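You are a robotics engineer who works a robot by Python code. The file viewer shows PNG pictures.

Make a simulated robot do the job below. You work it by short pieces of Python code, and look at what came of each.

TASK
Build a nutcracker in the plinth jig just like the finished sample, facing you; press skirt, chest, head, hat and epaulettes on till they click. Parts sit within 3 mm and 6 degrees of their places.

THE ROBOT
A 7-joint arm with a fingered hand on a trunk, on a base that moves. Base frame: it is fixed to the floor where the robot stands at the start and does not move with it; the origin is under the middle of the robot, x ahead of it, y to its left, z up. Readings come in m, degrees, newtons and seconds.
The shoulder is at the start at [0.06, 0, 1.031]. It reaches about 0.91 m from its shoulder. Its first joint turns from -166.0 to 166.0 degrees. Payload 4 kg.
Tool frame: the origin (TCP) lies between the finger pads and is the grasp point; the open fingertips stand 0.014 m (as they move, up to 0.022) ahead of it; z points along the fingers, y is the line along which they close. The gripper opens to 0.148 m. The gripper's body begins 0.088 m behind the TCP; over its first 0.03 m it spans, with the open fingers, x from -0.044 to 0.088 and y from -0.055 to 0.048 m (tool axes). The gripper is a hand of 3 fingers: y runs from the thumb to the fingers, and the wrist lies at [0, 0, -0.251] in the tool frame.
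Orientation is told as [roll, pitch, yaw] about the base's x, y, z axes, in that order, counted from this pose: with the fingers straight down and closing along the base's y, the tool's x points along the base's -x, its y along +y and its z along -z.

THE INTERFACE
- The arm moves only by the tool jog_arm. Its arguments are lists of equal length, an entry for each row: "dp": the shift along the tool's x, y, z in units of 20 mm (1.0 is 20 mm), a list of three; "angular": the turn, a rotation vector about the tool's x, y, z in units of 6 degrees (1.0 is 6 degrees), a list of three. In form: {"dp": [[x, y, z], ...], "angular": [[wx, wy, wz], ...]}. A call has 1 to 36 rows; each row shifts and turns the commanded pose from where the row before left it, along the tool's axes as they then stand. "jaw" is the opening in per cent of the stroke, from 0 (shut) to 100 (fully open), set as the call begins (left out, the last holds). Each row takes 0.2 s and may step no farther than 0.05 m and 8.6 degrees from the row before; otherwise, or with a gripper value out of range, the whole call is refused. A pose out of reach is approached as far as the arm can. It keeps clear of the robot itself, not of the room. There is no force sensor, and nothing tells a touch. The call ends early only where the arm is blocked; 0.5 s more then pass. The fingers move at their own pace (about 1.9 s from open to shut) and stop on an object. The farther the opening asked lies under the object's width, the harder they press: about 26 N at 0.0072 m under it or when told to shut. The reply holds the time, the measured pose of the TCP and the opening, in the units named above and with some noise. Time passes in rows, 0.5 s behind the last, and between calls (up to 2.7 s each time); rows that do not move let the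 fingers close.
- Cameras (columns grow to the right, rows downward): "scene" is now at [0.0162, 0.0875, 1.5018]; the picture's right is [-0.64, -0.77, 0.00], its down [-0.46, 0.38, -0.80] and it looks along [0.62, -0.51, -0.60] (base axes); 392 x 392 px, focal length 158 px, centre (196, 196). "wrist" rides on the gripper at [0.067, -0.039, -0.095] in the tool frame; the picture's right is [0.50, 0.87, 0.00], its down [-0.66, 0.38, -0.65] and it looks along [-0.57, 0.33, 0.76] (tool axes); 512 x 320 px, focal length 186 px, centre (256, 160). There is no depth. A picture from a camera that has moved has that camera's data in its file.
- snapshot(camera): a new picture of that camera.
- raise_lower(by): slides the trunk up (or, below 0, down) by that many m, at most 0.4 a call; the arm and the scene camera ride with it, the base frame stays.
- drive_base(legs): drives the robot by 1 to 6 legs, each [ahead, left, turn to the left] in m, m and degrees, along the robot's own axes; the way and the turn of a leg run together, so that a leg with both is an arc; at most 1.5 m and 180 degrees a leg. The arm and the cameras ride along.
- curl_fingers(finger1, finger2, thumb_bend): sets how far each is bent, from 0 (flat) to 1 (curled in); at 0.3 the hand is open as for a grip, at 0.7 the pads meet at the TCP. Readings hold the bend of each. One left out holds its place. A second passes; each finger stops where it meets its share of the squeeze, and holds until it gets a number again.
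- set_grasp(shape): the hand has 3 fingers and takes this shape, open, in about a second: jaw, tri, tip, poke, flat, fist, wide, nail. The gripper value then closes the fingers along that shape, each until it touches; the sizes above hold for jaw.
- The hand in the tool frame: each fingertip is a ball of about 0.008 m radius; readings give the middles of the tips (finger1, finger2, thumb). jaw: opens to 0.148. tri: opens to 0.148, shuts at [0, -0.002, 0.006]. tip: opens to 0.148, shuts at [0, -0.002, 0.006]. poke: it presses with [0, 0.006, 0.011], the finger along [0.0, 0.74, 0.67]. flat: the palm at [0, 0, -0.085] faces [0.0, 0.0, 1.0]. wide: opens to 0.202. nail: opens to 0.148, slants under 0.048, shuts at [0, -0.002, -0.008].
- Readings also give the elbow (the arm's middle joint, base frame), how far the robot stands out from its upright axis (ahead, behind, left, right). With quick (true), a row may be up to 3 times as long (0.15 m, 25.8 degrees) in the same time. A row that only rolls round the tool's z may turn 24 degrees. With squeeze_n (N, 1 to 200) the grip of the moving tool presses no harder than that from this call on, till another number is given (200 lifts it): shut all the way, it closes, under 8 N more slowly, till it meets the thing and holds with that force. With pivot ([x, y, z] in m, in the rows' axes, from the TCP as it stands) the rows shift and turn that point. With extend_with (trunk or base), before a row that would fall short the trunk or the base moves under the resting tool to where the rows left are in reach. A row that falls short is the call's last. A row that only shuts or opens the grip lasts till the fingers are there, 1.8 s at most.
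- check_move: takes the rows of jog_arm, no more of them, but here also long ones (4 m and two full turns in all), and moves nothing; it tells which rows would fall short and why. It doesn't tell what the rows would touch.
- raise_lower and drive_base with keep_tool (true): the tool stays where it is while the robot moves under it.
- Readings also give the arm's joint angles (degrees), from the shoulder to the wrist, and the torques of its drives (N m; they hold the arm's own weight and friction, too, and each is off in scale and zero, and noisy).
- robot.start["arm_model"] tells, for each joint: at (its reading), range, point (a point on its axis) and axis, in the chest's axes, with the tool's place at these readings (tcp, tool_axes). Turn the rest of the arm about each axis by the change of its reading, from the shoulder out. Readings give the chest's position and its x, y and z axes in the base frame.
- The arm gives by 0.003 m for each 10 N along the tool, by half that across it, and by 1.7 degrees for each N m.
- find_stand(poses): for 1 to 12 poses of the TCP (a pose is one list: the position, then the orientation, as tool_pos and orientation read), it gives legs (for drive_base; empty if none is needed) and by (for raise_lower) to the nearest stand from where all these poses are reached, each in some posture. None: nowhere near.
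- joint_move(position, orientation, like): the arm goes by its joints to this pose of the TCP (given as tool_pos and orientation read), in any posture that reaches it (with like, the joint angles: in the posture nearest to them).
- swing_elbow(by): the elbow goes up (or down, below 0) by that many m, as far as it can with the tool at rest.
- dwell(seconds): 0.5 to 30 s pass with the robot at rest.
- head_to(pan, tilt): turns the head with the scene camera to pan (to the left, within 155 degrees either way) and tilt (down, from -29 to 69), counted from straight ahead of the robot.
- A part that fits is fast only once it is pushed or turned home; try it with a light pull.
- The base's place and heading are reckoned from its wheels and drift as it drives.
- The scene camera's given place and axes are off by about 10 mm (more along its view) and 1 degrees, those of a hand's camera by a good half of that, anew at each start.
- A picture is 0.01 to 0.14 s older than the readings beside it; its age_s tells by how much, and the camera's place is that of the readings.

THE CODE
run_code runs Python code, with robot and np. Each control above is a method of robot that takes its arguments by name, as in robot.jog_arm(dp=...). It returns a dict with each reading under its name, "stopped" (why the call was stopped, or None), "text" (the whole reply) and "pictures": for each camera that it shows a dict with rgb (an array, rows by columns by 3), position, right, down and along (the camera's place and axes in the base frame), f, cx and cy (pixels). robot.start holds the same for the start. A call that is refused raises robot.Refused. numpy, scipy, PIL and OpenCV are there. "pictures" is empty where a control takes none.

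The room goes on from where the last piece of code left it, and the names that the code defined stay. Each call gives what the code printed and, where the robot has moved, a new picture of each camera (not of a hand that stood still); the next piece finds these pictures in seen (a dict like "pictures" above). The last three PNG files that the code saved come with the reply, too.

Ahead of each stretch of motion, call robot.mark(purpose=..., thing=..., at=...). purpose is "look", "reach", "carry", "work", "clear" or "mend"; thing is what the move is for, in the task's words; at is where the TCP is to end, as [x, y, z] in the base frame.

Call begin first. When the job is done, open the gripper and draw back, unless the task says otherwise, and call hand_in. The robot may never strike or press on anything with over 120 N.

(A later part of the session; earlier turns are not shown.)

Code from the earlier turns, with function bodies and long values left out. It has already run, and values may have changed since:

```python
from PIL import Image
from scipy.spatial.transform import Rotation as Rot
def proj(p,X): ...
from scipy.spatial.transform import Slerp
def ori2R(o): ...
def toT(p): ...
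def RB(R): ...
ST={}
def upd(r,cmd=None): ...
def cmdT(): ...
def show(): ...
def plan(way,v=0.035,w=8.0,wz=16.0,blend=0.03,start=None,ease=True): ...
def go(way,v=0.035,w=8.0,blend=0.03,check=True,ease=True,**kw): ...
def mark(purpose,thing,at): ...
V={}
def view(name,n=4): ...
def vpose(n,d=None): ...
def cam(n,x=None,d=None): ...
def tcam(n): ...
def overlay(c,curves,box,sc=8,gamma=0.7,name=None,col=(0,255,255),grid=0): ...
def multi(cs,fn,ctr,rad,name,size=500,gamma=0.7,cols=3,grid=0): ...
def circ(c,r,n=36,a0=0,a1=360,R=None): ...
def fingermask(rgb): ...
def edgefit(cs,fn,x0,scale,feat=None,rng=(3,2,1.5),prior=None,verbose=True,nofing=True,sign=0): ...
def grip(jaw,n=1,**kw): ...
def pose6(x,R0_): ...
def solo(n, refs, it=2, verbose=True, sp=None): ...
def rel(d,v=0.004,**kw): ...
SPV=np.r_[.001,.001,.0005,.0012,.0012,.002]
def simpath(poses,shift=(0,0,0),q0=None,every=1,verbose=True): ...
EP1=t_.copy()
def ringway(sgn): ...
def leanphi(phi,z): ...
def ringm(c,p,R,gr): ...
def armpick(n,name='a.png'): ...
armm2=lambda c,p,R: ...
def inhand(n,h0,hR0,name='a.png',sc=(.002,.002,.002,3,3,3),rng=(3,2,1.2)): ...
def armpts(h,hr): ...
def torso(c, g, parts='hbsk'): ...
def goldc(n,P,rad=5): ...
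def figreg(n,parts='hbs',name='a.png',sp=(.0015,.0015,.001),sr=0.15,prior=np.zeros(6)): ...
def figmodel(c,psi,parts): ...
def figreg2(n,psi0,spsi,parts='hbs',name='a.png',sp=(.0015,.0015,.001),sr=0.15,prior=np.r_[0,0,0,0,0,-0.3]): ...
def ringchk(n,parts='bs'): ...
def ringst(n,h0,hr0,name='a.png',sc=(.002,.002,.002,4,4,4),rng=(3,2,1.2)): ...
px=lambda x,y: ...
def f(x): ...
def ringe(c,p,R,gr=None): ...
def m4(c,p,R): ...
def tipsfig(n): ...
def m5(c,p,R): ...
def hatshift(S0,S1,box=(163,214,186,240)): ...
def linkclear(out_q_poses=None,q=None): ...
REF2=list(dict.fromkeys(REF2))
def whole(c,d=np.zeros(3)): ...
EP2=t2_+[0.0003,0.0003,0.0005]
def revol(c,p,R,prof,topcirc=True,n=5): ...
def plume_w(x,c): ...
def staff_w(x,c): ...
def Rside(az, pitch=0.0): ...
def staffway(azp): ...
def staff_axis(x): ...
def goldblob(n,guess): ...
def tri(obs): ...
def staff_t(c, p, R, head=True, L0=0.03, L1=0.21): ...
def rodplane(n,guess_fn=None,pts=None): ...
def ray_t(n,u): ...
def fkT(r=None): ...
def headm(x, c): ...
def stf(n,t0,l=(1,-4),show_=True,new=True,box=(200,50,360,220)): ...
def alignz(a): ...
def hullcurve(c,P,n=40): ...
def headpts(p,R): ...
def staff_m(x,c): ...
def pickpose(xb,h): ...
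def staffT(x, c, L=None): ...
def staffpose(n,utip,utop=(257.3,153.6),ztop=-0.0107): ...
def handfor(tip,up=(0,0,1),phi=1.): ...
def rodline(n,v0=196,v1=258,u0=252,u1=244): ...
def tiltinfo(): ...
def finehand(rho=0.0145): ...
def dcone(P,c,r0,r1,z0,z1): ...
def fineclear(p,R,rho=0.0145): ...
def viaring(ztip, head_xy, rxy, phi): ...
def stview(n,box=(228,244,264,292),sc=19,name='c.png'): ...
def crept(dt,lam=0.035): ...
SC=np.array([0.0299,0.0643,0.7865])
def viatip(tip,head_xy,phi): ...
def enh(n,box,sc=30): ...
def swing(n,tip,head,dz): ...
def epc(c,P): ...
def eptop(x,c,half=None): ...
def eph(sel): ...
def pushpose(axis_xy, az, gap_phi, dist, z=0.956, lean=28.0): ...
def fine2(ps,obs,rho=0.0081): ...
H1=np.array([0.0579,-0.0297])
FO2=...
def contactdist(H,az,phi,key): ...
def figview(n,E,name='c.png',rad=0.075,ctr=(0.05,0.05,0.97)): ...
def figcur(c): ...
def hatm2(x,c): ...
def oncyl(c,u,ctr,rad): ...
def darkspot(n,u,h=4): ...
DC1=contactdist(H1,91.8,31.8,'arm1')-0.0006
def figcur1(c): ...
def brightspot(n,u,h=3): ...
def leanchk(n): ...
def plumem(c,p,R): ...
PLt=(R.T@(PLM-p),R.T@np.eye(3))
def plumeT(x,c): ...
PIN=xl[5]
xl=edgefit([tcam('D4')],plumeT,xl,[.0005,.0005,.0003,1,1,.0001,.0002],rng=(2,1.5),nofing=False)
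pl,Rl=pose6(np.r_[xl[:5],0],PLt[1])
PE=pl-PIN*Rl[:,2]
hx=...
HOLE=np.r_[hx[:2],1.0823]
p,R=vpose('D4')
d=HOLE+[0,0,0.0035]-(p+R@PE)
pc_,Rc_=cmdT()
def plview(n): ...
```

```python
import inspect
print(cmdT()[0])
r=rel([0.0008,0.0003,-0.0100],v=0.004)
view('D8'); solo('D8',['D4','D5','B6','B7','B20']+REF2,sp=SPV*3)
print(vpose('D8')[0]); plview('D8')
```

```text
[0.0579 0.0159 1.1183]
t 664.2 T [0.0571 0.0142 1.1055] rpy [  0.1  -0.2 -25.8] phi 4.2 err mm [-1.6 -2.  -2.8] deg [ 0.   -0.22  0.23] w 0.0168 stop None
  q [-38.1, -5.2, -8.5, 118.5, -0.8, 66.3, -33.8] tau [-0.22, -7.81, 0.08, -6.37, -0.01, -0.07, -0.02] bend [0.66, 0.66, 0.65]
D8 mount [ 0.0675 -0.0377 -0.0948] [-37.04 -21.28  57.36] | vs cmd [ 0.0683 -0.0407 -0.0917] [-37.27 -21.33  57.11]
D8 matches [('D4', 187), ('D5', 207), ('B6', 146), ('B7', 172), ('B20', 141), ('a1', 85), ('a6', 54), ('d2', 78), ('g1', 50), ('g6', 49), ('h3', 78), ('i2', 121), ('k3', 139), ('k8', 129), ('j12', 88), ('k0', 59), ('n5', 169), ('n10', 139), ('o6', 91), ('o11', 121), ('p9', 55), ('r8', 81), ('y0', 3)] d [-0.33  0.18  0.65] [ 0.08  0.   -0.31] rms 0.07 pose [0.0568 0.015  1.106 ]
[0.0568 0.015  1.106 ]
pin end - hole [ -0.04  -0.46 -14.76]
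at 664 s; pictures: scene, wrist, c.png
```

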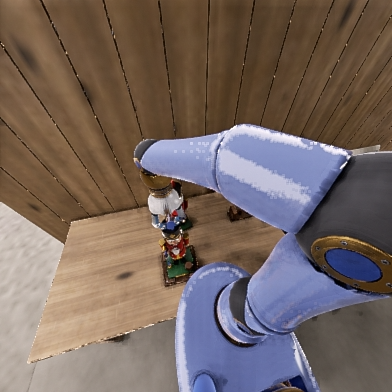

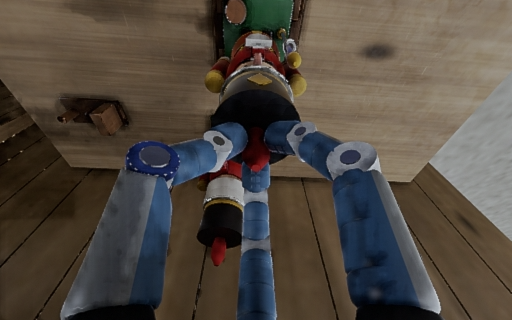

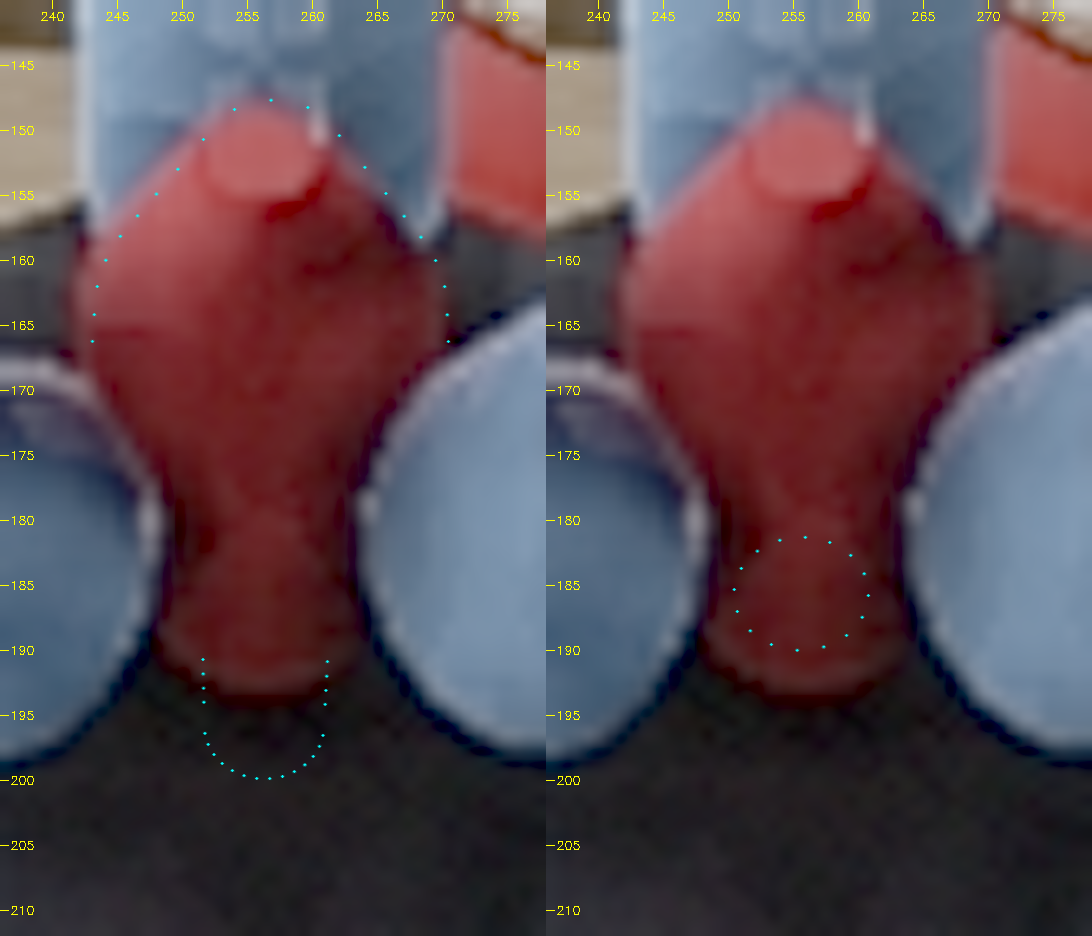

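```python
r=rel([0,0,-0.001],v=0.004)
p0=cmdT()[0]
mark('clear','plume',p0+[0,0,0.05])
grip(22,3)
view('D9'); solo('D9',['D4','D5','B6','B7','B20']+REF2,sp=SPV*3)
print(vpose('D9')[0]); plview('D9')
```

```text
t 664.9 T [0.0572 0.0144 1.1051] rpy [  0.1  -0.2 -25.8] phi 4.2 err mm [-1.5 -1.8 -2.2] deg [ 0.   -0.22  0.23] w 0.0168 stop None
  q [-38.1, -5.1, -8.5, 118.6, -0.8, 66.2, -33.8] tau [-0.19, -7.85, 0.07, -6.24, 0.01, -0.05, -0.01] bend [0.66, 0.66, 0.65]
t 666.5 T [0.0574 0.0153 1.105 ] rpy [  0.1  -0.2 -25.8] phi 4.2 err mm [-1.3 -0.9 -2.3] deg [ 0.   -0.22  0.23] w 0.0328 stop None
  q [-38.1, -5.1, -8.4, 118.6, -0.8, 66.2, -33.8] tau [-0.14, -8.49, -0.05, -6.46, -0.05, 0.05, -0.02] bend [0.61, 0.62, 0.61]
  tips [[0.0214, 0.012, 0.0062], [-0.02, 0.0126, 0.0064], [0.0002, -0.0238, 0.0051]]
D9 mount [ 0.0674 -0.0386 -0.0948] [-37.04 -21.28  57.36] | vs cmd [ 0.0683 -0.0403 -0.0922] [-37.27 -21.33  57.1 ]
D9 matches [('D4', 171), ('D5', 187), ('B6', 137), ('B7', 161), ('B20', 140), ('a1', 74), ('a6', 44), ('d2', 57), ('g1', 42), ('g6', 39), ('h3', 72), ('i2', 121), ('k3', 137), ('k8', 129), ('j12', 82), ('k0', 48), ('n5', 168), ('n10', 131), ('o6', 83), ('o11', 115), ('p9', 49), ('r8', 74)] d [-0.45 -0.2   0.56] [ 0.08  0.01 -0.3 ] rms 0.07 pose [0.0569 0.0153 1.1054]
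[0.0569 0.0153 1.1054]
pin end - hole [  0.07  -0.08 -15.34]
at 667 s; pictures: scene, wrist, c.png
```

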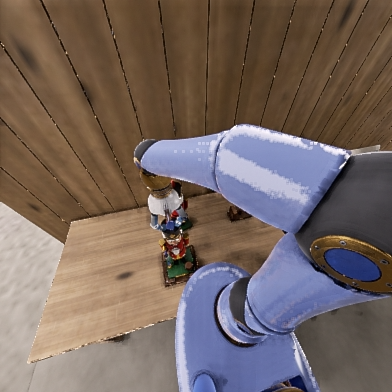

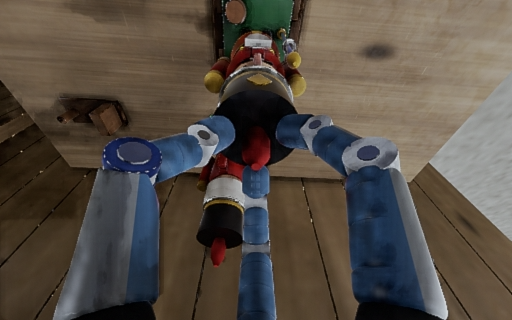

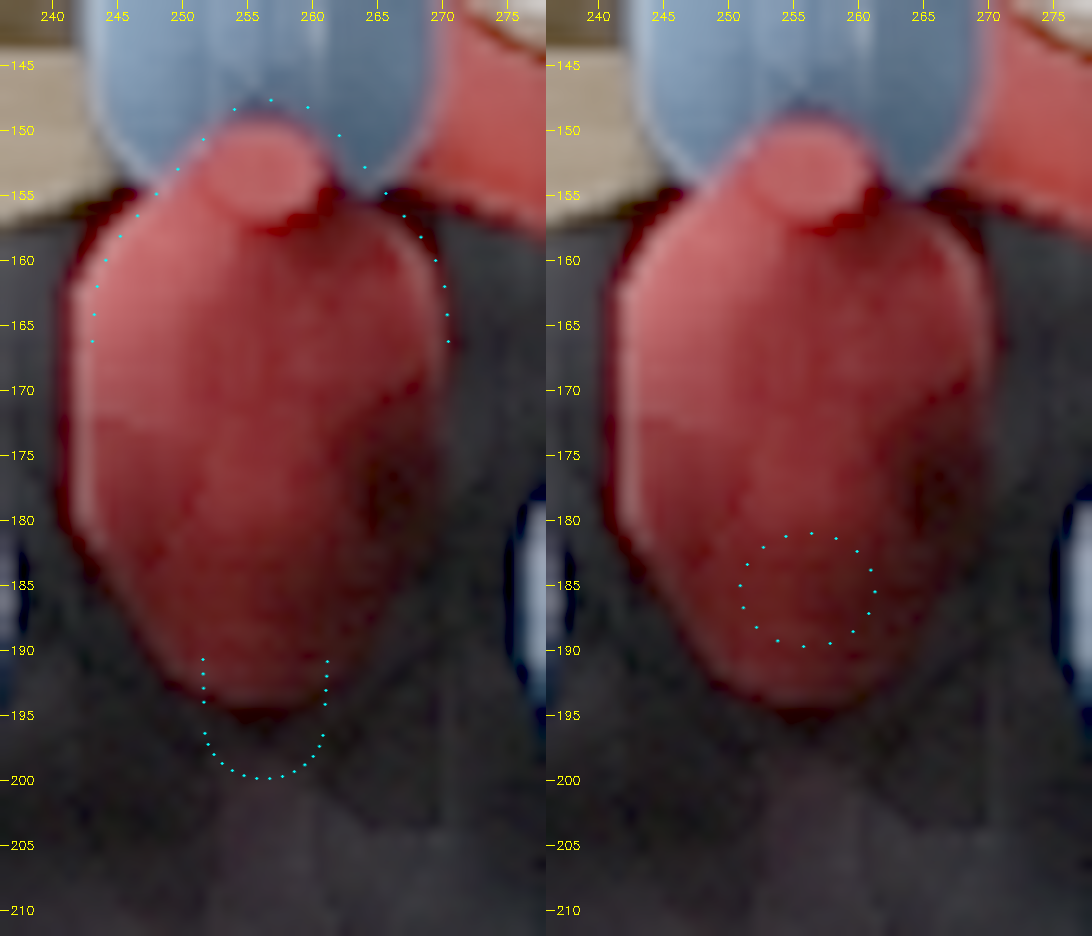

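```python
def shoulders(n,sc=14,name='c.png'):
    c=cam(n); ims=[]
    for E in (EP1,EP2):
        cu=eptop(E,c)
        uv=np.vstack([proj(c,np.array(x)) if np.array(x).shape[-1]==3 else np.array(x) for x in cu]) if 'proj' in globals() else None
        m=uv.mean(0); box=(int(m[0]-22),int(m[1]-30),int(m[0]+22),int(m[1]+30))
        ims.append(overlay(c,cu,box,sc,gamma=0.6,grid=5))
    Image.fromarray(np.hstack(ims)).save(name)
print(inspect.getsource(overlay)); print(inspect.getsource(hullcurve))
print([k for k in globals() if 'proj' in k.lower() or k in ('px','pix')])
```

```text
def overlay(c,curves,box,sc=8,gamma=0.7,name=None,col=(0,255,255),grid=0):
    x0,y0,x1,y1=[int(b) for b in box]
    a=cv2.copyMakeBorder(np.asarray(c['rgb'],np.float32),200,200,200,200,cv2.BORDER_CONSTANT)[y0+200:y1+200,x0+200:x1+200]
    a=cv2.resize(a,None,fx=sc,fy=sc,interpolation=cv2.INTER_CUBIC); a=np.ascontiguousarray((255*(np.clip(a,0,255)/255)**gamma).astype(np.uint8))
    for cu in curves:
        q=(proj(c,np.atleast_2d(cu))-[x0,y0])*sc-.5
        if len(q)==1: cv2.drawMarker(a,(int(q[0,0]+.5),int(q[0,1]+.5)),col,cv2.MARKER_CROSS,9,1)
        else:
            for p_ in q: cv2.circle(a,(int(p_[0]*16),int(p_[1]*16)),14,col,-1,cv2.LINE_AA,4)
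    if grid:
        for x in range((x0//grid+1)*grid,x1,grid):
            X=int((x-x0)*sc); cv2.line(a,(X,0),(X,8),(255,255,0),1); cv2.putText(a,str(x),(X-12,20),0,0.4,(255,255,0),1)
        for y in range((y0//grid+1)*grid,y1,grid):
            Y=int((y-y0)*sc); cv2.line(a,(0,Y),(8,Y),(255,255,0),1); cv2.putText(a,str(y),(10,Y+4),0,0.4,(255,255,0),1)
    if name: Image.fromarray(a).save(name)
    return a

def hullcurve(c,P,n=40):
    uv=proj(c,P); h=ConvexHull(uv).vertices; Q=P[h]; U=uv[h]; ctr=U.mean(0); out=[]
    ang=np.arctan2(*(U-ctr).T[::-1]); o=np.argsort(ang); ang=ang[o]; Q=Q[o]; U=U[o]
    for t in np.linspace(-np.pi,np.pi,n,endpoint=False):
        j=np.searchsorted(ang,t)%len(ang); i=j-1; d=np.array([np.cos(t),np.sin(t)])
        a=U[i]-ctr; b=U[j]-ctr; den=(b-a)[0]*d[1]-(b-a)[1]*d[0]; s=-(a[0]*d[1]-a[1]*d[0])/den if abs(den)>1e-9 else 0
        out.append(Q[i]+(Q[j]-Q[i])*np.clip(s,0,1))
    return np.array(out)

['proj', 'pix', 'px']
at 667 s; pictures: none, as the robot has not moved
```

```python
shoulders('D9')
print(EP1,EP2)
shoulders('D4',name='d.png')
```

```text
[ 0.0587 -0.0301  0.9688] [0.0574 0.0636 0.9689]
at 667 s; pictures: c.png, d.png
```

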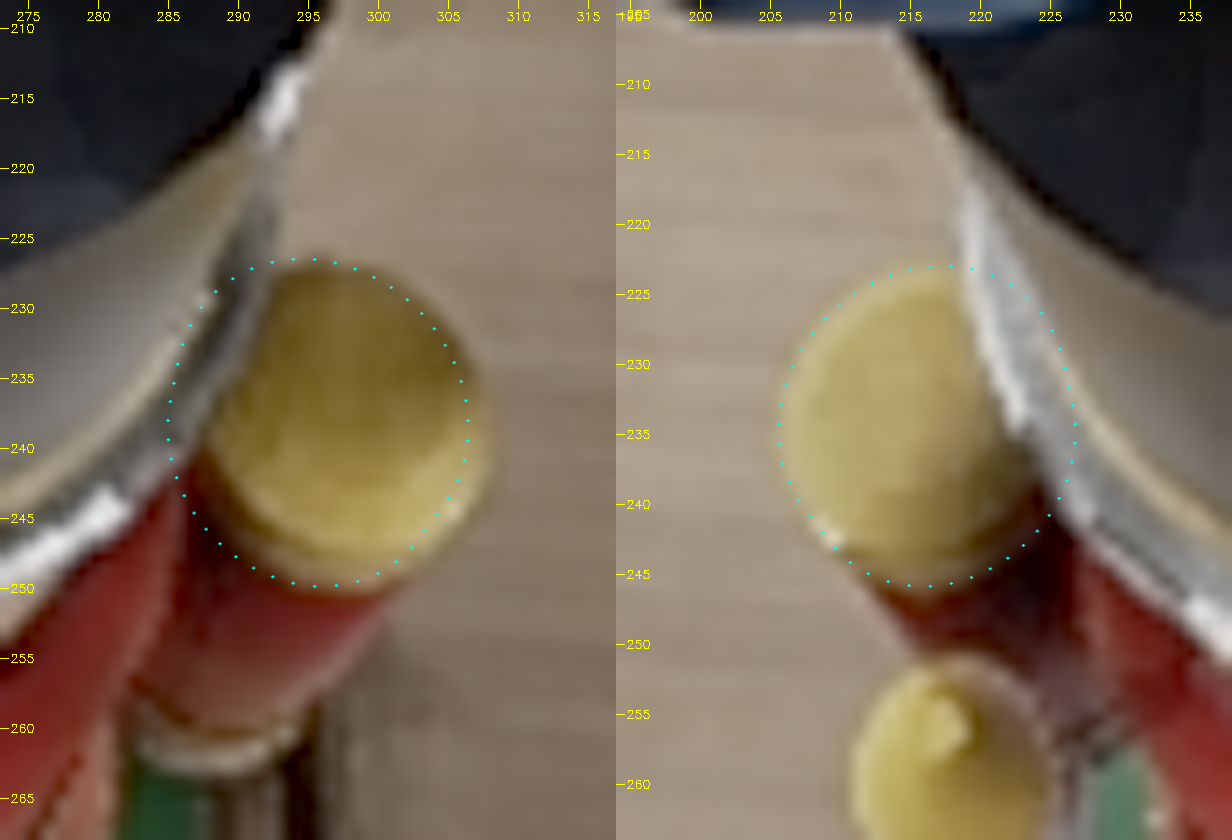

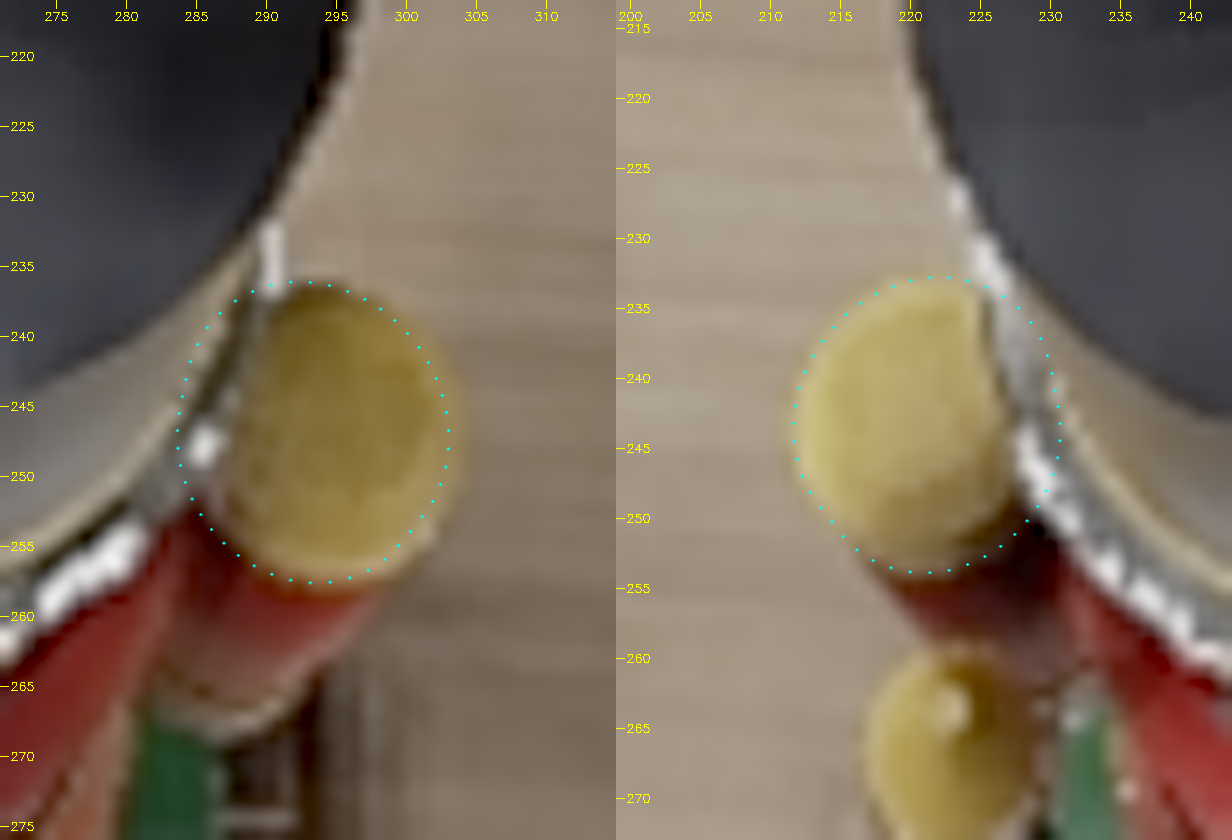

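```python
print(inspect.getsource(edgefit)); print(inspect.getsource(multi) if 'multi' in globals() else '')
for k in list(V)[-30:]:
    print(k, round(V[k]['r'].get('time',V[k]['r'].get('t',0)),1) if isinstance(V[k]['r'].get('time',0),(int,float)) else '', np.round(vpose(k)[0],4))
```

```text
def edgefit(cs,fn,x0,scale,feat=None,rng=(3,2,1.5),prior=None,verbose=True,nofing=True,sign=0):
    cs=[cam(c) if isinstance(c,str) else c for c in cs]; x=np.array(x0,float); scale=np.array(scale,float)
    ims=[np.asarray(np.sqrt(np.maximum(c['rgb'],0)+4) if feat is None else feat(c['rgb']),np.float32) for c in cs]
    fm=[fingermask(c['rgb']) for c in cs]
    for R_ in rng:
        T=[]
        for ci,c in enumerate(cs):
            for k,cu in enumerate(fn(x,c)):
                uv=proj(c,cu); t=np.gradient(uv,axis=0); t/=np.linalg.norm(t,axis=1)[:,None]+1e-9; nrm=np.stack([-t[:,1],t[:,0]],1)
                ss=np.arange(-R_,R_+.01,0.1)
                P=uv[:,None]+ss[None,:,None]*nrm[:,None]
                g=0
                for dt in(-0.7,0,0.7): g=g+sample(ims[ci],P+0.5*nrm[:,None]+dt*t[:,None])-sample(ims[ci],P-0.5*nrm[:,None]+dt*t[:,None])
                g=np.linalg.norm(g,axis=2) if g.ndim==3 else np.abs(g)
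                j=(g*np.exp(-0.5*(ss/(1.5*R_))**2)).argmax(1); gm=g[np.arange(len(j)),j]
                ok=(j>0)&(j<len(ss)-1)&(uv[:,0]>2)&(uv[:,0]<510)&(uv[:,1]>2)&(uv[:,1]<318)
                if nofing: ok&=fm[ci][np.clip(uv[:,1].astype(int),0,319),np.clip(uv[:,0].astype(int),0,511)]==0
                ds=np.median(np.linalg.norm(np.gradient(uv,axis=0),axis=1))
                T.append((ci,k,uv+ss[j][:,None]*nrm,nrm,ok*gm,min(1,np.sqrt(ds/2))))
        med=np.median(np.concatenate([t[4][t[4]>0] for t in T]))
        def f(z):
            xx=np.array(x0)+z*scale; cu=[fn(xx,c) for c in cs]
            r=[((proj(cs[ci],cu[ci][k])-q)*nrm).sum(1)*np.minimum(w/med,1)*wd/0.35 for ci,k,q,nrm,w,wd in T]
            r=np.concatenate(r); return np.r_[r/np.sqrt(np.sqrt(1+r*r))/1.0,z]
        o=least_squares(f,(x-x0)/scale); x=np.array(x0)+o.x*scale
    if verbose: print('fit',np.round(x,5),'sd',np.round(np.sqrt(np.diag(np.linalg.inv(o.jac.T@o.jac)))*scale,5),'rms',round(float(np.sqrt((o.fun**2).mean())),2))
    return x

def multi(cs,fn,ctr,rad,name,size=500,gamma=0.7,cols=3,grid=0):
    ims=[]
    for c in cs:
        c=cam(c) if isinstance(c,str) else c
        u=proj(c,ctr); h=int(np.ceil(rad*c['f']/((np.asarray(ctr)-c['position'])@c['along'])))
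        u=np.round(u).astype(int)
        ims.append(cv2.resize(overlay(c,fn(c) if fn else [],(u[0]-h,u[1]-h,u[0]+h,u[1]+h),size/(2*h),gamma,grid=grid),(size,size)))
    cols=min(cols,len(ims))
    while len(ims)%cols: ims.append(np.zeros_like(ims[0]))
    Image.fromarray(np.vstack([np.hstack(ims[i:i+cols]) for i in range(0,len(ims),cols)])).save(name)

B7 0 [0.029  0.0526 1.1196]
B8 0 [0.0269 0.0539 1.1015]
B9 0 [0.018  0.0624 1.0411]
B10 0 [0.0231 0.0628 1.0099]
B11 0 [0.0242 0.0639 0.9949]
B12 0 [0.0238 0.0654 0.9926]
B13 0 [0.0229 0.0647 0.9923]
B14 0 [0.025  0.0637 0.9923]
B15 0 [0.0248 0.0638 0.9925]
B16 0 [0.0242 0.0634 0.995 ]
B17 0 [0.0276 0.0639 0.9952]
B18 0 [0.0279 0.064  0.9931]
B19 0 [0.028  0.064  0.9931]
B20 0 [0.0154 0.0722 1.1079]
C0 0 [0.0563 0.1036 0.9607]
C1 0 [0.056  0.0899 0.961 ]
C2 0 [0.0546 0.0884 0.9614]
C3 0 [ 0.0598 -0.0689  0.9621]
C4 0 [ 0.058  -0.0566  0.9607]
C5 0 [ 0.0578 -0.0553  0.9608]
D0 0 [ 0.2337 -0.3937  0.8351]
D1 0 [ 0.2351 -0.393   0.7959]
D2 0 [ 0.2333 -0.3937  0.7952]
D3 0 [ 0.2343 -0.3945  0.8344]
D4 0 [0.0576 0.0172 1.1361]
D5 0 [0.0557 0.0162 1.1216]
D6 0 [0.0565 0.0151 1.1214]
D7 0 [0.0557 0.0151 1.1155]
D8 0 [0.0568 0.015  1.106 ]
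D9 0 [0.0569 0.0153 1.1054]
at 667 s; pictures: none, as the robot has not moved
```

```python
def epouter(x,c,side):
    cu=eptop(x,c)[0]; uv=proj(c,cu); m=uv.mean(0); d=uv-m; ang=np.degrees(np.arctan2(d[:,1],side*d[:,0]))
    idx=np.argsort(ang); idx=idx[(ang[idx]>-75)&(ang[idx]<25)]
    return [cu[idx]]
for n in ['D4','D5','D6','D7','D8','D9']:
    out=[]
    for E,side in ((EP1,1),(EP2,-1)):
        x=edgefit([n],lambda x,c:epouter(x,c,side),np.array(E),[0.003,0.003,0.0001],verbose=False,nofing=False)
        out.append(np.round((x-E)*1e3,2))
    print(n,out, {k:V[n]['r'][k] for k in V[n]['r'] if 'time' in k or k=='t'})
```

```text
D4 [array([1.96, 1.84, 0.  ]), array([ 0.23, -0.01,  0.  ])] {'time_s': 660.4}
D5 [array([-2.48, -0.06, -0.  ]), array([-0.13,  0.23,  0.  ])] {'time_s': 661.5}
D6 [array([-1.57, -1.26, -0.  ]), array([0.04, 0.14, 0.  ])] {'time_s': 662.0}
D7 [array([-0.34, -1.72,  0.  ]), array([-0.11,  0.19,  0.  ])] {'time_s': 663.1}
D8 [array([ 0.09, -1.42,  0.  ]), array([-0.11,  0.1 , -0.  ])] {'time_s': 664.2}
D9 [array([-0.17, -1.57,  0.  ]), array([ 0.13, -0.07,  0.  ])] {'time_s': 666.5}
at 667 s; pictures: none, as the robot has not moved
```

```python
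def yel(rgb):
    a=np.asarray(rgb,np.float32); return ((a[...,0]+a[...,1])/2-a[...,2])/(a.sum(-1)/3+10)*30
def epouter2(x,c,side,a0=-85,a1=50):
    cu=eptop(x,c)[0]; uv=proj(c,cu); m=uv.mean(0); d=uv-m; ang=np.degrees(np.arctan2(d[:,1],side*d[:,0]))
    idx=np.argsort(ang); 
    k=np.round(np.linspace(0,1,18)*((ang[idx]>a0)&(ang[idx]<a1)).sum()-0.51).astype(int).clip(0)
    idx=idx[(ang[idx]>a0)&(ang[idx]<a1)]
    return [cu[idx[k]]]
for n in ['D4','D5','D6','D7','D8','D9']:
    out=[]
    for E,side in ((EP1,1),(EP2,-1)):
        x=edgefit([n],lambda x,c:epouter2(x,c,side),np.array(E),[0.003,0.003,0.0001],feat=yel,verbose=False,nofing=False)
        out.append(np.round((x-E)*1e3,2))
    print(n,out,V[n]['r']['time_s'])
for n in ['B20','C0','C1','C2','C3','C4','C5','D0']: print(n,V[n]['r']['time_s'])
multi(['C3','C4','C5','D4','D7','D9'],lambda c:eptop(EP1,c),np.array(EP1)+[0,0.003,-0.003],0.03,'c.png',size=480,gamma=0.6)
```

```text
D4 [array([ 0.05, -0.43, -0.  ]), array([-0.91, -1.78, -0.  ])] 660.4
D5 [array([-1.18, -2.15,  0.  ]), array([-0.75, -2.22, -0.  ])] 661.5
D6 [array([-0.97, -2.8 , -0.  ]), array([-0.51, -2.26, -0.  ])] 662.0
D7 [array([-0.22, -1.29, -0.  ]), array([-0.72, -1.93,  0.  ])] 663.1
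D8 [array([-0.  , -1.22, -0.  ]), array([-2.01, -1.19, -0.  ])] 664.2
D9 [array([ 0.24, -0.98, -0.  ]), array([-1.21, -2.01, -0.  ])] 666.5
B20 633.1
C0 635.7
C1 637.6
C2 638.6
C3 643.5
C4 645.1
C5 645.9
D0 650.2
at 667 s; pictures: c.png
```

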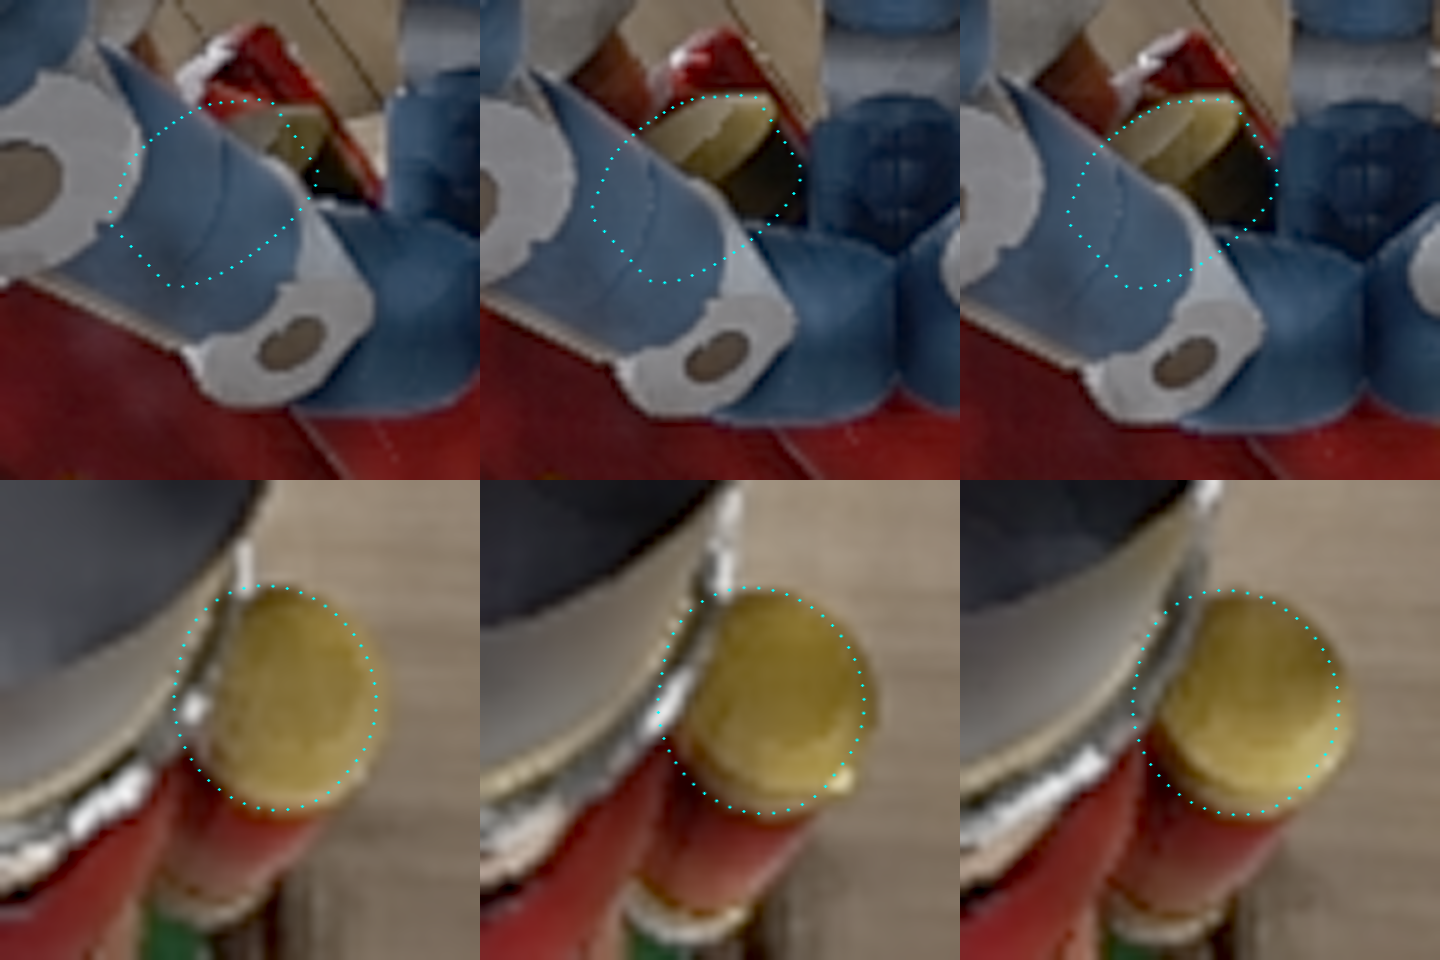

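```python
for n in ['C3','C4','C5']: print(n,V[n]['r']['bend'],V[n]['r']['fingertips'],V[n]['r']['grip_width'],V[n]['r']['shape'],np.round(vpose(n)[0],4), V[n]['r']['chest position'])
print(ST['r']['chest position'],ST['r']['shape'])
FO3=dict(FO2); FO3['plume']=(np.array([0.058,0.0157]),0.010,0.010,1.082,1.123)
pP,RP=pushpose(H1,91.8,31.8,DC1,z=0.956,lean=35); print('push pose',pP)
u1=np.array([np.cos(np.radians(91.8)),np.sin(np.radians(91.8)),0])
# commanded pose at C3, in the table frame
cC3=toT(V['C3']['cp']); cC4=toT(V['C4']['cp']); cC5=toT(V['C5']['cp']); print(cC3,cC4,cC5)
p0,R0=cmdT(); pu=p0+[0,0,0.040]
RC3=RP
Rm=Slerp([0,1],Rot.from_matrix([R0,RP]))(0.55).as_matrix()
way=[(pu+[0,-0.03,0.002],Slerp([0,1],Rot.from_matrix([R0,RP]))(0.15).as_matrix()),(np.array([0.060,-0.082,1.10]),Rm),(np.array([0.060,-0.082,1.00]),RP),(cC3,RP)]
ps=plan(way,0.04,8.0,blend=0.025,start=(pu,R0)); print(len(ps))
print(fine2(ps,FO3))
o=simpath([(pu,R0)]+ps,every=3); linkclear(o)
```

```text
C3 [0.7, 0.7, 0.7] [[0.0064, 0.0035, 0.0061], [-0.0049, 0.0043, 0.0066], [-0.0006, -0.0051, 0.0061]] 0.0 jaw [ 0.0598 -0.0689  0.9621] [0.1847, -0.4912, 1.1121]
C4 [0.7, 0.7, 0.7] [[0.0064, 0.0035, 0.0061], [-0.0049, 0.0043, 0.0066], [-0.0006, -0.0051, 0.0061]] 0.0 jaw [ 0.058  -0.0566  0.9607] [0.1848, -0.4915, 1.1121]
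C5 [0.7, 0.7, 0.7] [[0.0064, 0.0035, 0.0061], [-0.0049, 0.0043, 0.0066], [-0.0006, -0.0051, 0.0061]] 0.0 jaw [ 0.0578 -0.0553  0.9608] [0.1848, -0.4915, 1.1121]
[0.1852, -0.4899, 1.1133] jaw
push pose [ 0.0587 -0.0567  0.9609]
[ 0.0602 -0.0697  0.9639] [ 0.059  -0.0564  0.9634] [ 0.059  -0.0548  0.9634]
9
{'hat': (36.7, 2, 6), 'hair': (40.7, 7, 6), 'chest': (35.7, 8, 6), 'staff': (100.2, 8, 6), 'ep2': (105.2, 8, 6), 'arm2': (103.9, 8, 6), 'ep1': (12.8, 8, 6), 'arm1': (11.9, 8, 6), 'sample': (83.1, 8, -45), 'handle': (62.1, 8, 6), 'plume': (11.7, 0, 6)}
0 [0.059 0.016 1.147] [-38  -6  -8 112  -1  74 -33] e 0.0 elbow [-0.218 -0.147  1.452] wrist [0.059 0.016 1.398]
3 [ 0.06  -0.056  1.119] [-35 -15 -25 125   8  64 -67] e 0.0 elbow [-0.254 -0.185  1.447] wrist [ 0.052 -0.116  1.362]
6 [ 0.06  -0.082  1.031] [ -32   -1  -46  136   35   58 -123] e 0.0 elbow [-0.189 -0.153  1.45 ] wrist [ 0.06  -0.208  1.247]
9 [ 0.06  -0.07   0.964] [ -24   16  -42  139   54   58 -151] e 0.0 elbow [-0.103 -0.115  1.43 ] wrist [ 0.065 -0.213  1.169]
links {'hat': 0.168, 'sample top': 0.196, 'sample plume': 0.209, 'sample': 0.215, 'staff': 0.293, 'plume': 0.385}
at 667 s; pictures: none, as the robot has not moved
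```

```python
mark('clear','plume',pu)
go([(pu,None)],v=0.02)
view('E0'); solo('E0',['D4','D5','D9','B6','B7','B20']+REF2,sp=SPV*3)
multi(['E0'],lambda c:eptop(EP1,c)+eptop(EP2,c)+[circ(HOLE,0.0039,16,0,338)],np.array([0.058,0.016,1.03]),0.075,'c.png',size=1000,gamma=0.6)
for E,side in ((EP1,1),(EP2,-1)):
    x=edgefit(['E0'],lambda x,c:epouter(x,c,side),np.array(E),[0.003,0.003,0.0001],verbose=False,nofing=False); print(np.round((x-E)*1e3,2))
```

```text
t 667.7 T [0.0572 0.0139 1.1438] rpy [  0.2  -0.2 -25.8] phi 4.2 err mm [-1.6 -2.3 -3.5] deg [  0.15  -0.24 -25.77] w 0.033 stop None
  q [-37.9, -6.8, -8.1, 113.2, -1.0, 73.2, -33.7] tau [-0.35, -7.89, 0.11, -6.64, -0.09, 0.13, 0.0] bend [0.61, 0.62, 0.61]
E0 mount [ 0.0434 -0.0632 -0.0958] [-39.66 -12.03  32.57] | vs cmd [ 0.0673 -0.0411 -0.0919] [-37.36 -21.27  57.16]
no match
[ 1.46  4.74 -0.  ]
[-0.44  2.05  0.  ]
at 668 s; pictures: scene, wrist, c.png
```

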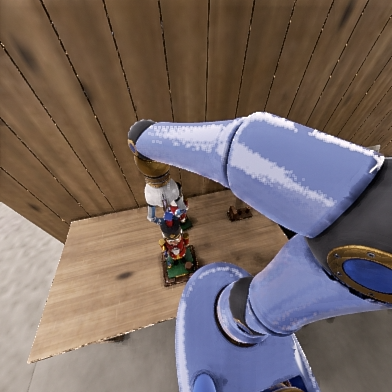

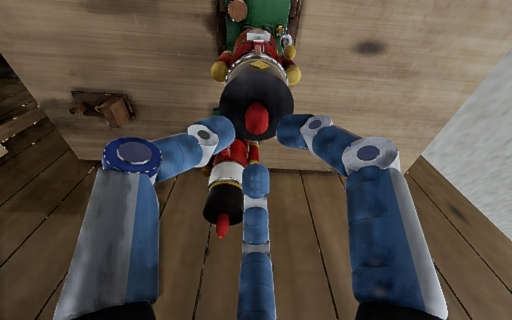

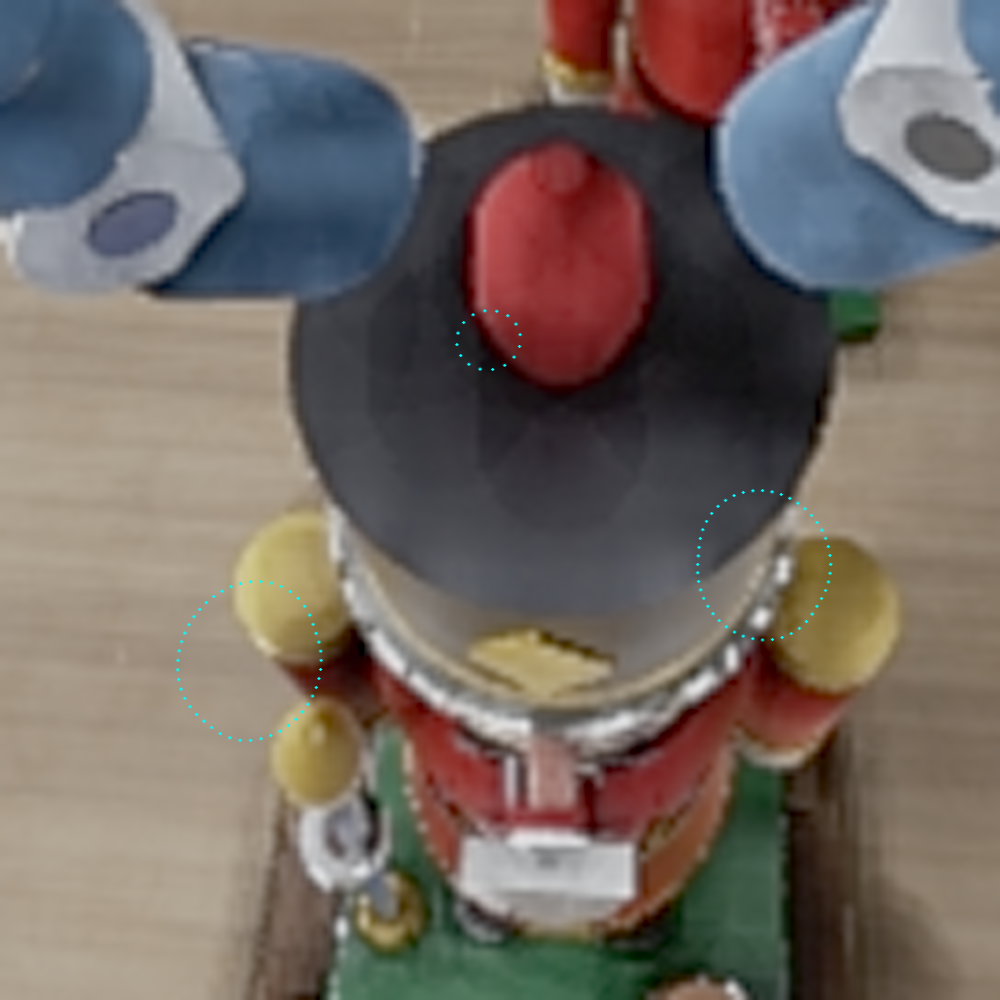

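```python
import types
mine={'R0','RP','Rm','RC3','pP','p0','u1','o','ps','way','pu','x','E','side','n','out','r','k','f','cC3','cC4','cC5','FO3','yel','shoulders','epouter','epouter2'}
import dis
def gl(code):
    s={i.argval for i in dis.get_instructions(code) if i.opname in('LOAD_GLOBAL',)}
    for c_ in code.co_consts:
        if isinstance(c_,types.CodeType): s|=gl(c_)
    return s
for name_,fn_ in list(globals().items()):
    if isinstance(fn_,types.FunctionType) and fn_.__globals__ is globals():
        h_=gl(fn_.__code__)&mine
        if h_: print(name_,h_)
```

```text
ori2R {'R0'}
R2ori {'R0'}
Rphi {'R0'}
leanR {'R0'}
at 668 s; pictures: none, as the robot has not moved
```

```python
Rcur=R0.copy()
R0=np.diag([-1.,1.,-1.])
print('check vs D9', np.abs(ori2R(V['D9']['r']['orientation'])-V['D9']['RB']).max())
upd(ST['r'],(ST['cp'],ST['cR'])); show()
view('E0'); solo('E0',['D4','D5','D9','B6','B7','B20']+REF2,sp=SPV*3)
multi(['E0'],lambda c:eptop(EP1,c)+eptop(EP2,c)+[circ(HOLE,0.0039,16,0,338),circ(np.array([0.0572,0.017,1.0823]),0.0337,48,0,352.5)],np.array([0.058,0.016,1.03]),0.075,'c.png',size=1000,gamma=0.6)
for E_,side in ((EP1,1),(EP2,-1)):
    x=edgefit(['E0'],lambda x,c:epouter(x,c,side),np.array(E_),[0.003,0.003,0.0001],verbose=False,nofing=False); print(np.round((x-E_)*1e3,2))
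print(np.degrees(Rot.from_matrix(pushpose(H1,91.8,31.8,DC1,z=0.956,lean=35)[1].T@RP).as_rotvec()))
print(np.degrees(Rot.from_matrix(RB(RP).T@V['C4']['cR']).as_rotvec()))
```

```text
check vs D9 0.0
t 667.7 T [0.0572 0.0139 1.1438] rpy [  0.2  -0.2 -25.8] phi 4.2 err mm [-1.6 -2.3 -3.5] deg [ 0.09 -0.27  0.23] w 0.033 stop None
  q [-37.9, -6.8, -8.1, 113.2, -1.0, 73.2, -33.7] tau [-0.35, -7.89, 0.11, -6.64, -0.09, 0.13, 0.0] bend [0.61, 0.62, 0.61]
E0 mount [ 0.0667 -0.0378 -0.0958] [-37.05 -21.28  57.39] | vs cmd [ 0.0673 -0.0411 -0.0919] [-37.36 -21.27  57.16]
E0 matches [('D4', 165), ('D5', 162), ('D9', 161), ('B6', 123), ('B7', 145), ('B20', 126), ('a1', 63), ('a6', 51), ('d2', 62), ('g1', 34), ('g6', 39), ('h3', 57), ('i2', 92), ('k3', 102), ('k8', 102), ('j12', 66), ('k0', 43), ('n5', 131), ('n10', 108), ('o6', 71), ('o11', 100), ('p9', 51), ('r8', 66), ('y0', 7)] d [-0.72  0.27  0.43] [-0.01  0.02 -0.31] rms 0.07 pose [0.0568 0.0146 1.1446]
[-0.07 -1.54  0.  ]
[-0.17  0.37  0.  ]
[0. 0. 0.]
[-0.  0. -0.]
at 668 s; pictures: c.png
```

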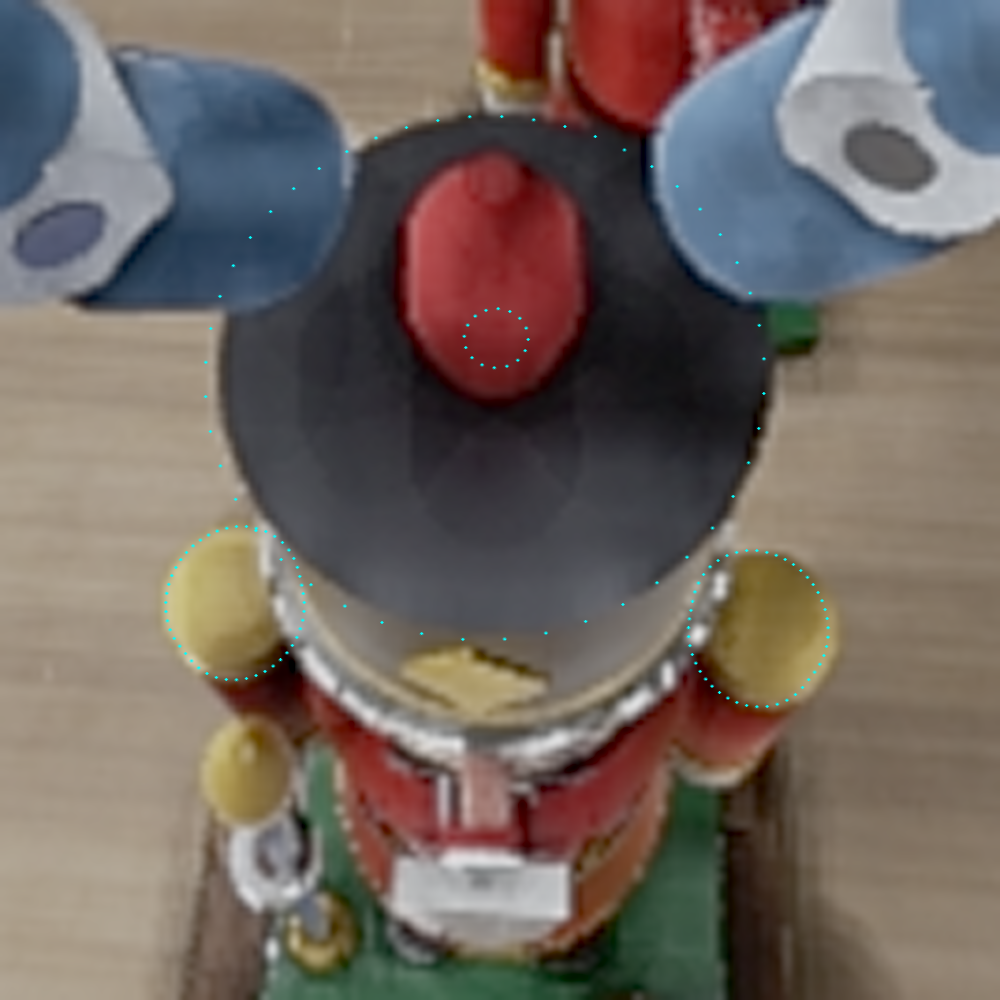

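```python
print(SC)
S1=np.array([SC[0],SC[1]-0.0468,0.9689]); S2=np.array([SC[0],SC[1]+0.0468,0.9689])
cand=[]
for nn in V:
    try: c=cam(nn)
    except Exception as e: continue
    ok=True; dd=[]
    for S_ in (S1,S2):
        dz=(S_-c['position'])@c['along']; uv=proj(c,S_+[0,0,0.006])
        if dz<0.03 or not(15<uv[0]<497 and 15<uv[1]<305): ok=False;break
        if fingermask(c['rgb'])[int(uv[1]),int(uv[0])]: ok=False;break
        px_=np.asarray(c['rgb'])[int(uv[1]),int(uv[0])].astype(float)
        if not(px_[0]>1.3*px_[2] and px_[1]>1.2*px_[2] and px_[0]<1.45*px_[1]): ok=False;break
        dd.append(dz)
    if ok: cand.append((round(max(dd),3),nn,np.round(c['position'],3)))
cand.sort(key=lambda t:t[0]); print(len(cand))
for t_ in cand[:20]: print(t_)
multi([t_[1] for t_ in cand[:6]],lambda c:eptop(S1,c)+eptop(S2,c),np.array([SC[0],SC[1],0.97]),0.075,'c.png',size=500,gamma=0.6)
```

```text
[0.0299 0.0643 0.7865]
4
(np.float64(0.082), 'c3', array([-0.012,  0.075,  1.021]))
(np.float64(0.082), 'e4', array([-0.015,  0.074,  1.019]))
(np.float64(0.085), 'e3', array([-0.012,  0.073,  1.025]))
(np.float64(0.538), 'a0', array([-0.334, -0.124,  1.306]))
at 668 s; pictures: c.png
```

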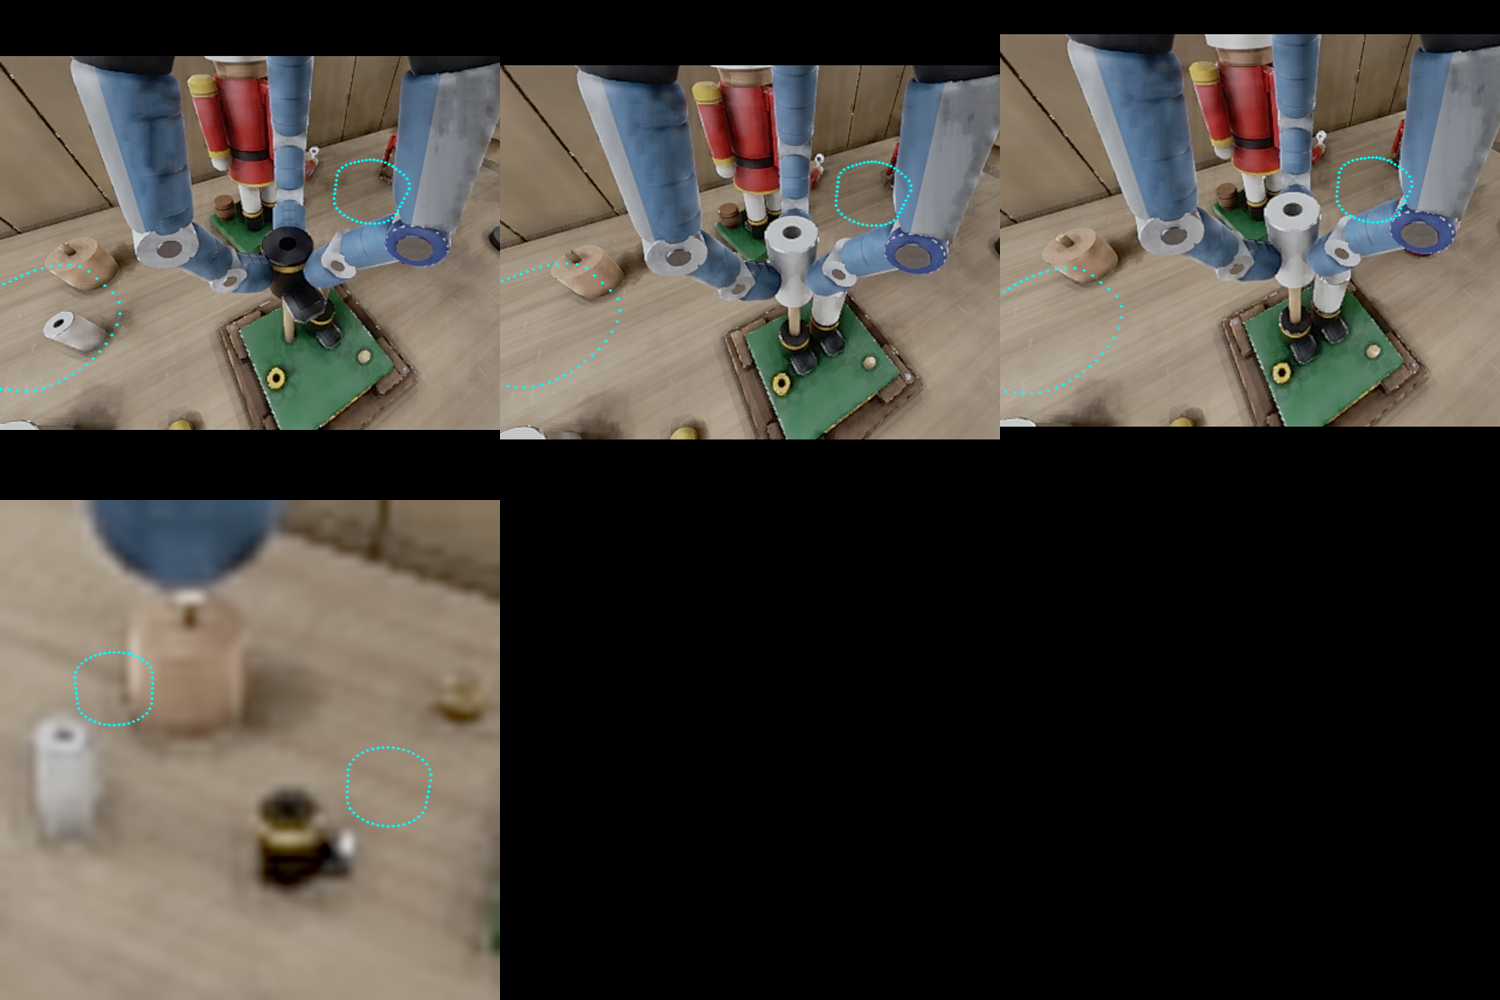

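```python
def usedby(names):
    for name_,fn_ in list(globals().items()):
        if isinstance(fn_,types.FunctionType) and fn_.__globals__ is globals():
            h_=gl(fn_.__code__)&set(names)
            if h_: print(name_,h_)
usedby(['S1','S2','c','cand','ok','dd','dz','uv','px_','nn','S_','t_','e','Rcur','E_'])
SM=np.array([0.2489,-0.0238]); SE=[np.r_[SM+[0,-0.0468],0.9689],np.r_[SM+[0,0.0468],0.9689]]
CAND=[[],[]]
for nn in V:
    try: c=cam(nn)
    except Exception as e: continue
    for i_,S_ in enumerate(SE):
        dz=(S_-c['position'])@c['along']; uv=proj(c,S_+[0,0,0.006])
        if dz<0.03 or not(15<uv[0]<497 and 15<uv[1]<305): continue
        px_=np.asarray(c['rgb'])[int(uv[1]),int(uv[0])].astype(float)
        if (px_[0]>1.6*px_[2] and px_[1]>1.4*px_[2] and px_[0]<1.45*px_[1]): CAND[i_].append((round(float(np.linalg.norm(S_-c['position'])),3),nn,np.round(c['position'],3)))
for i_ in (0,1):
    CAND[i_].sort(key=lambda t:t[0]); print(len(CAND[i_]),[(t_[0],t_[1]) for t_ in CAND[i_][:24]])
multi([t_[1] for t_ in CAND[0][:12]],lambda c:eptop(SE[0],c),SE[0],0.035,'c.png',size=330,gamma=0.6,cols=4)
multi([t_[1] for t_ in CAND[1][:12]],lambda c:eptop(SE[1],c),SE[1],0.035,'d.png',size=330,gamma=0.6,cols=4)
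```

```text
s1 {'S1'}
Lv {'c'}
24 [(0.278, 'r0'), (0.294, 'i8'), (0.295, 'i4'), (0.295, 'i6'), (0.295, 'i7'), (0.301, 'i3'), (0.31, 'o7'), (0.312, 'o8'), (0.312, 'o9'), (0.314, 'k6'), (0.314, 'k8'), (0.317, 'r9'), (0.325, 'k4'), (0.327, 'k3'), (0.331, 'o11'), (0.339, 'f4'), (0.34, 'g0'), (0.342, 'n8'), (0.349, 'n6'), (0.361, 'C2'), (0.39, 'E0'), (0.398, 'B8'), (0.447, 'B6'), (0.675, 'a0')]
44 [(0.27, 'd2'), (0.273, 'c2'), (0.276, 'j8'), (0.278, 'h5'), (0.279, 'z1'), (0.283, 'h4'), (0.285, 'h3'), (0.296, 'r2'), (0.306, 'C1'), (0.306, 'C2'), (0.312, 'l3'), (0.312, 'l4'), (0.312, 'm6'), (0.312, 'm7'), (0.312, 'C0'), (0.316, 'm4'), (0.316, 'm5'), (0.32, 'm3'), (0.324, 'm2'), (0.324, 'B18'), (0.324, 'B19'), (0.325, 'B17'), (0.328, 'B14'), (0.328, 'B15')]
at 668 s; pictures: c.png, d.png
```

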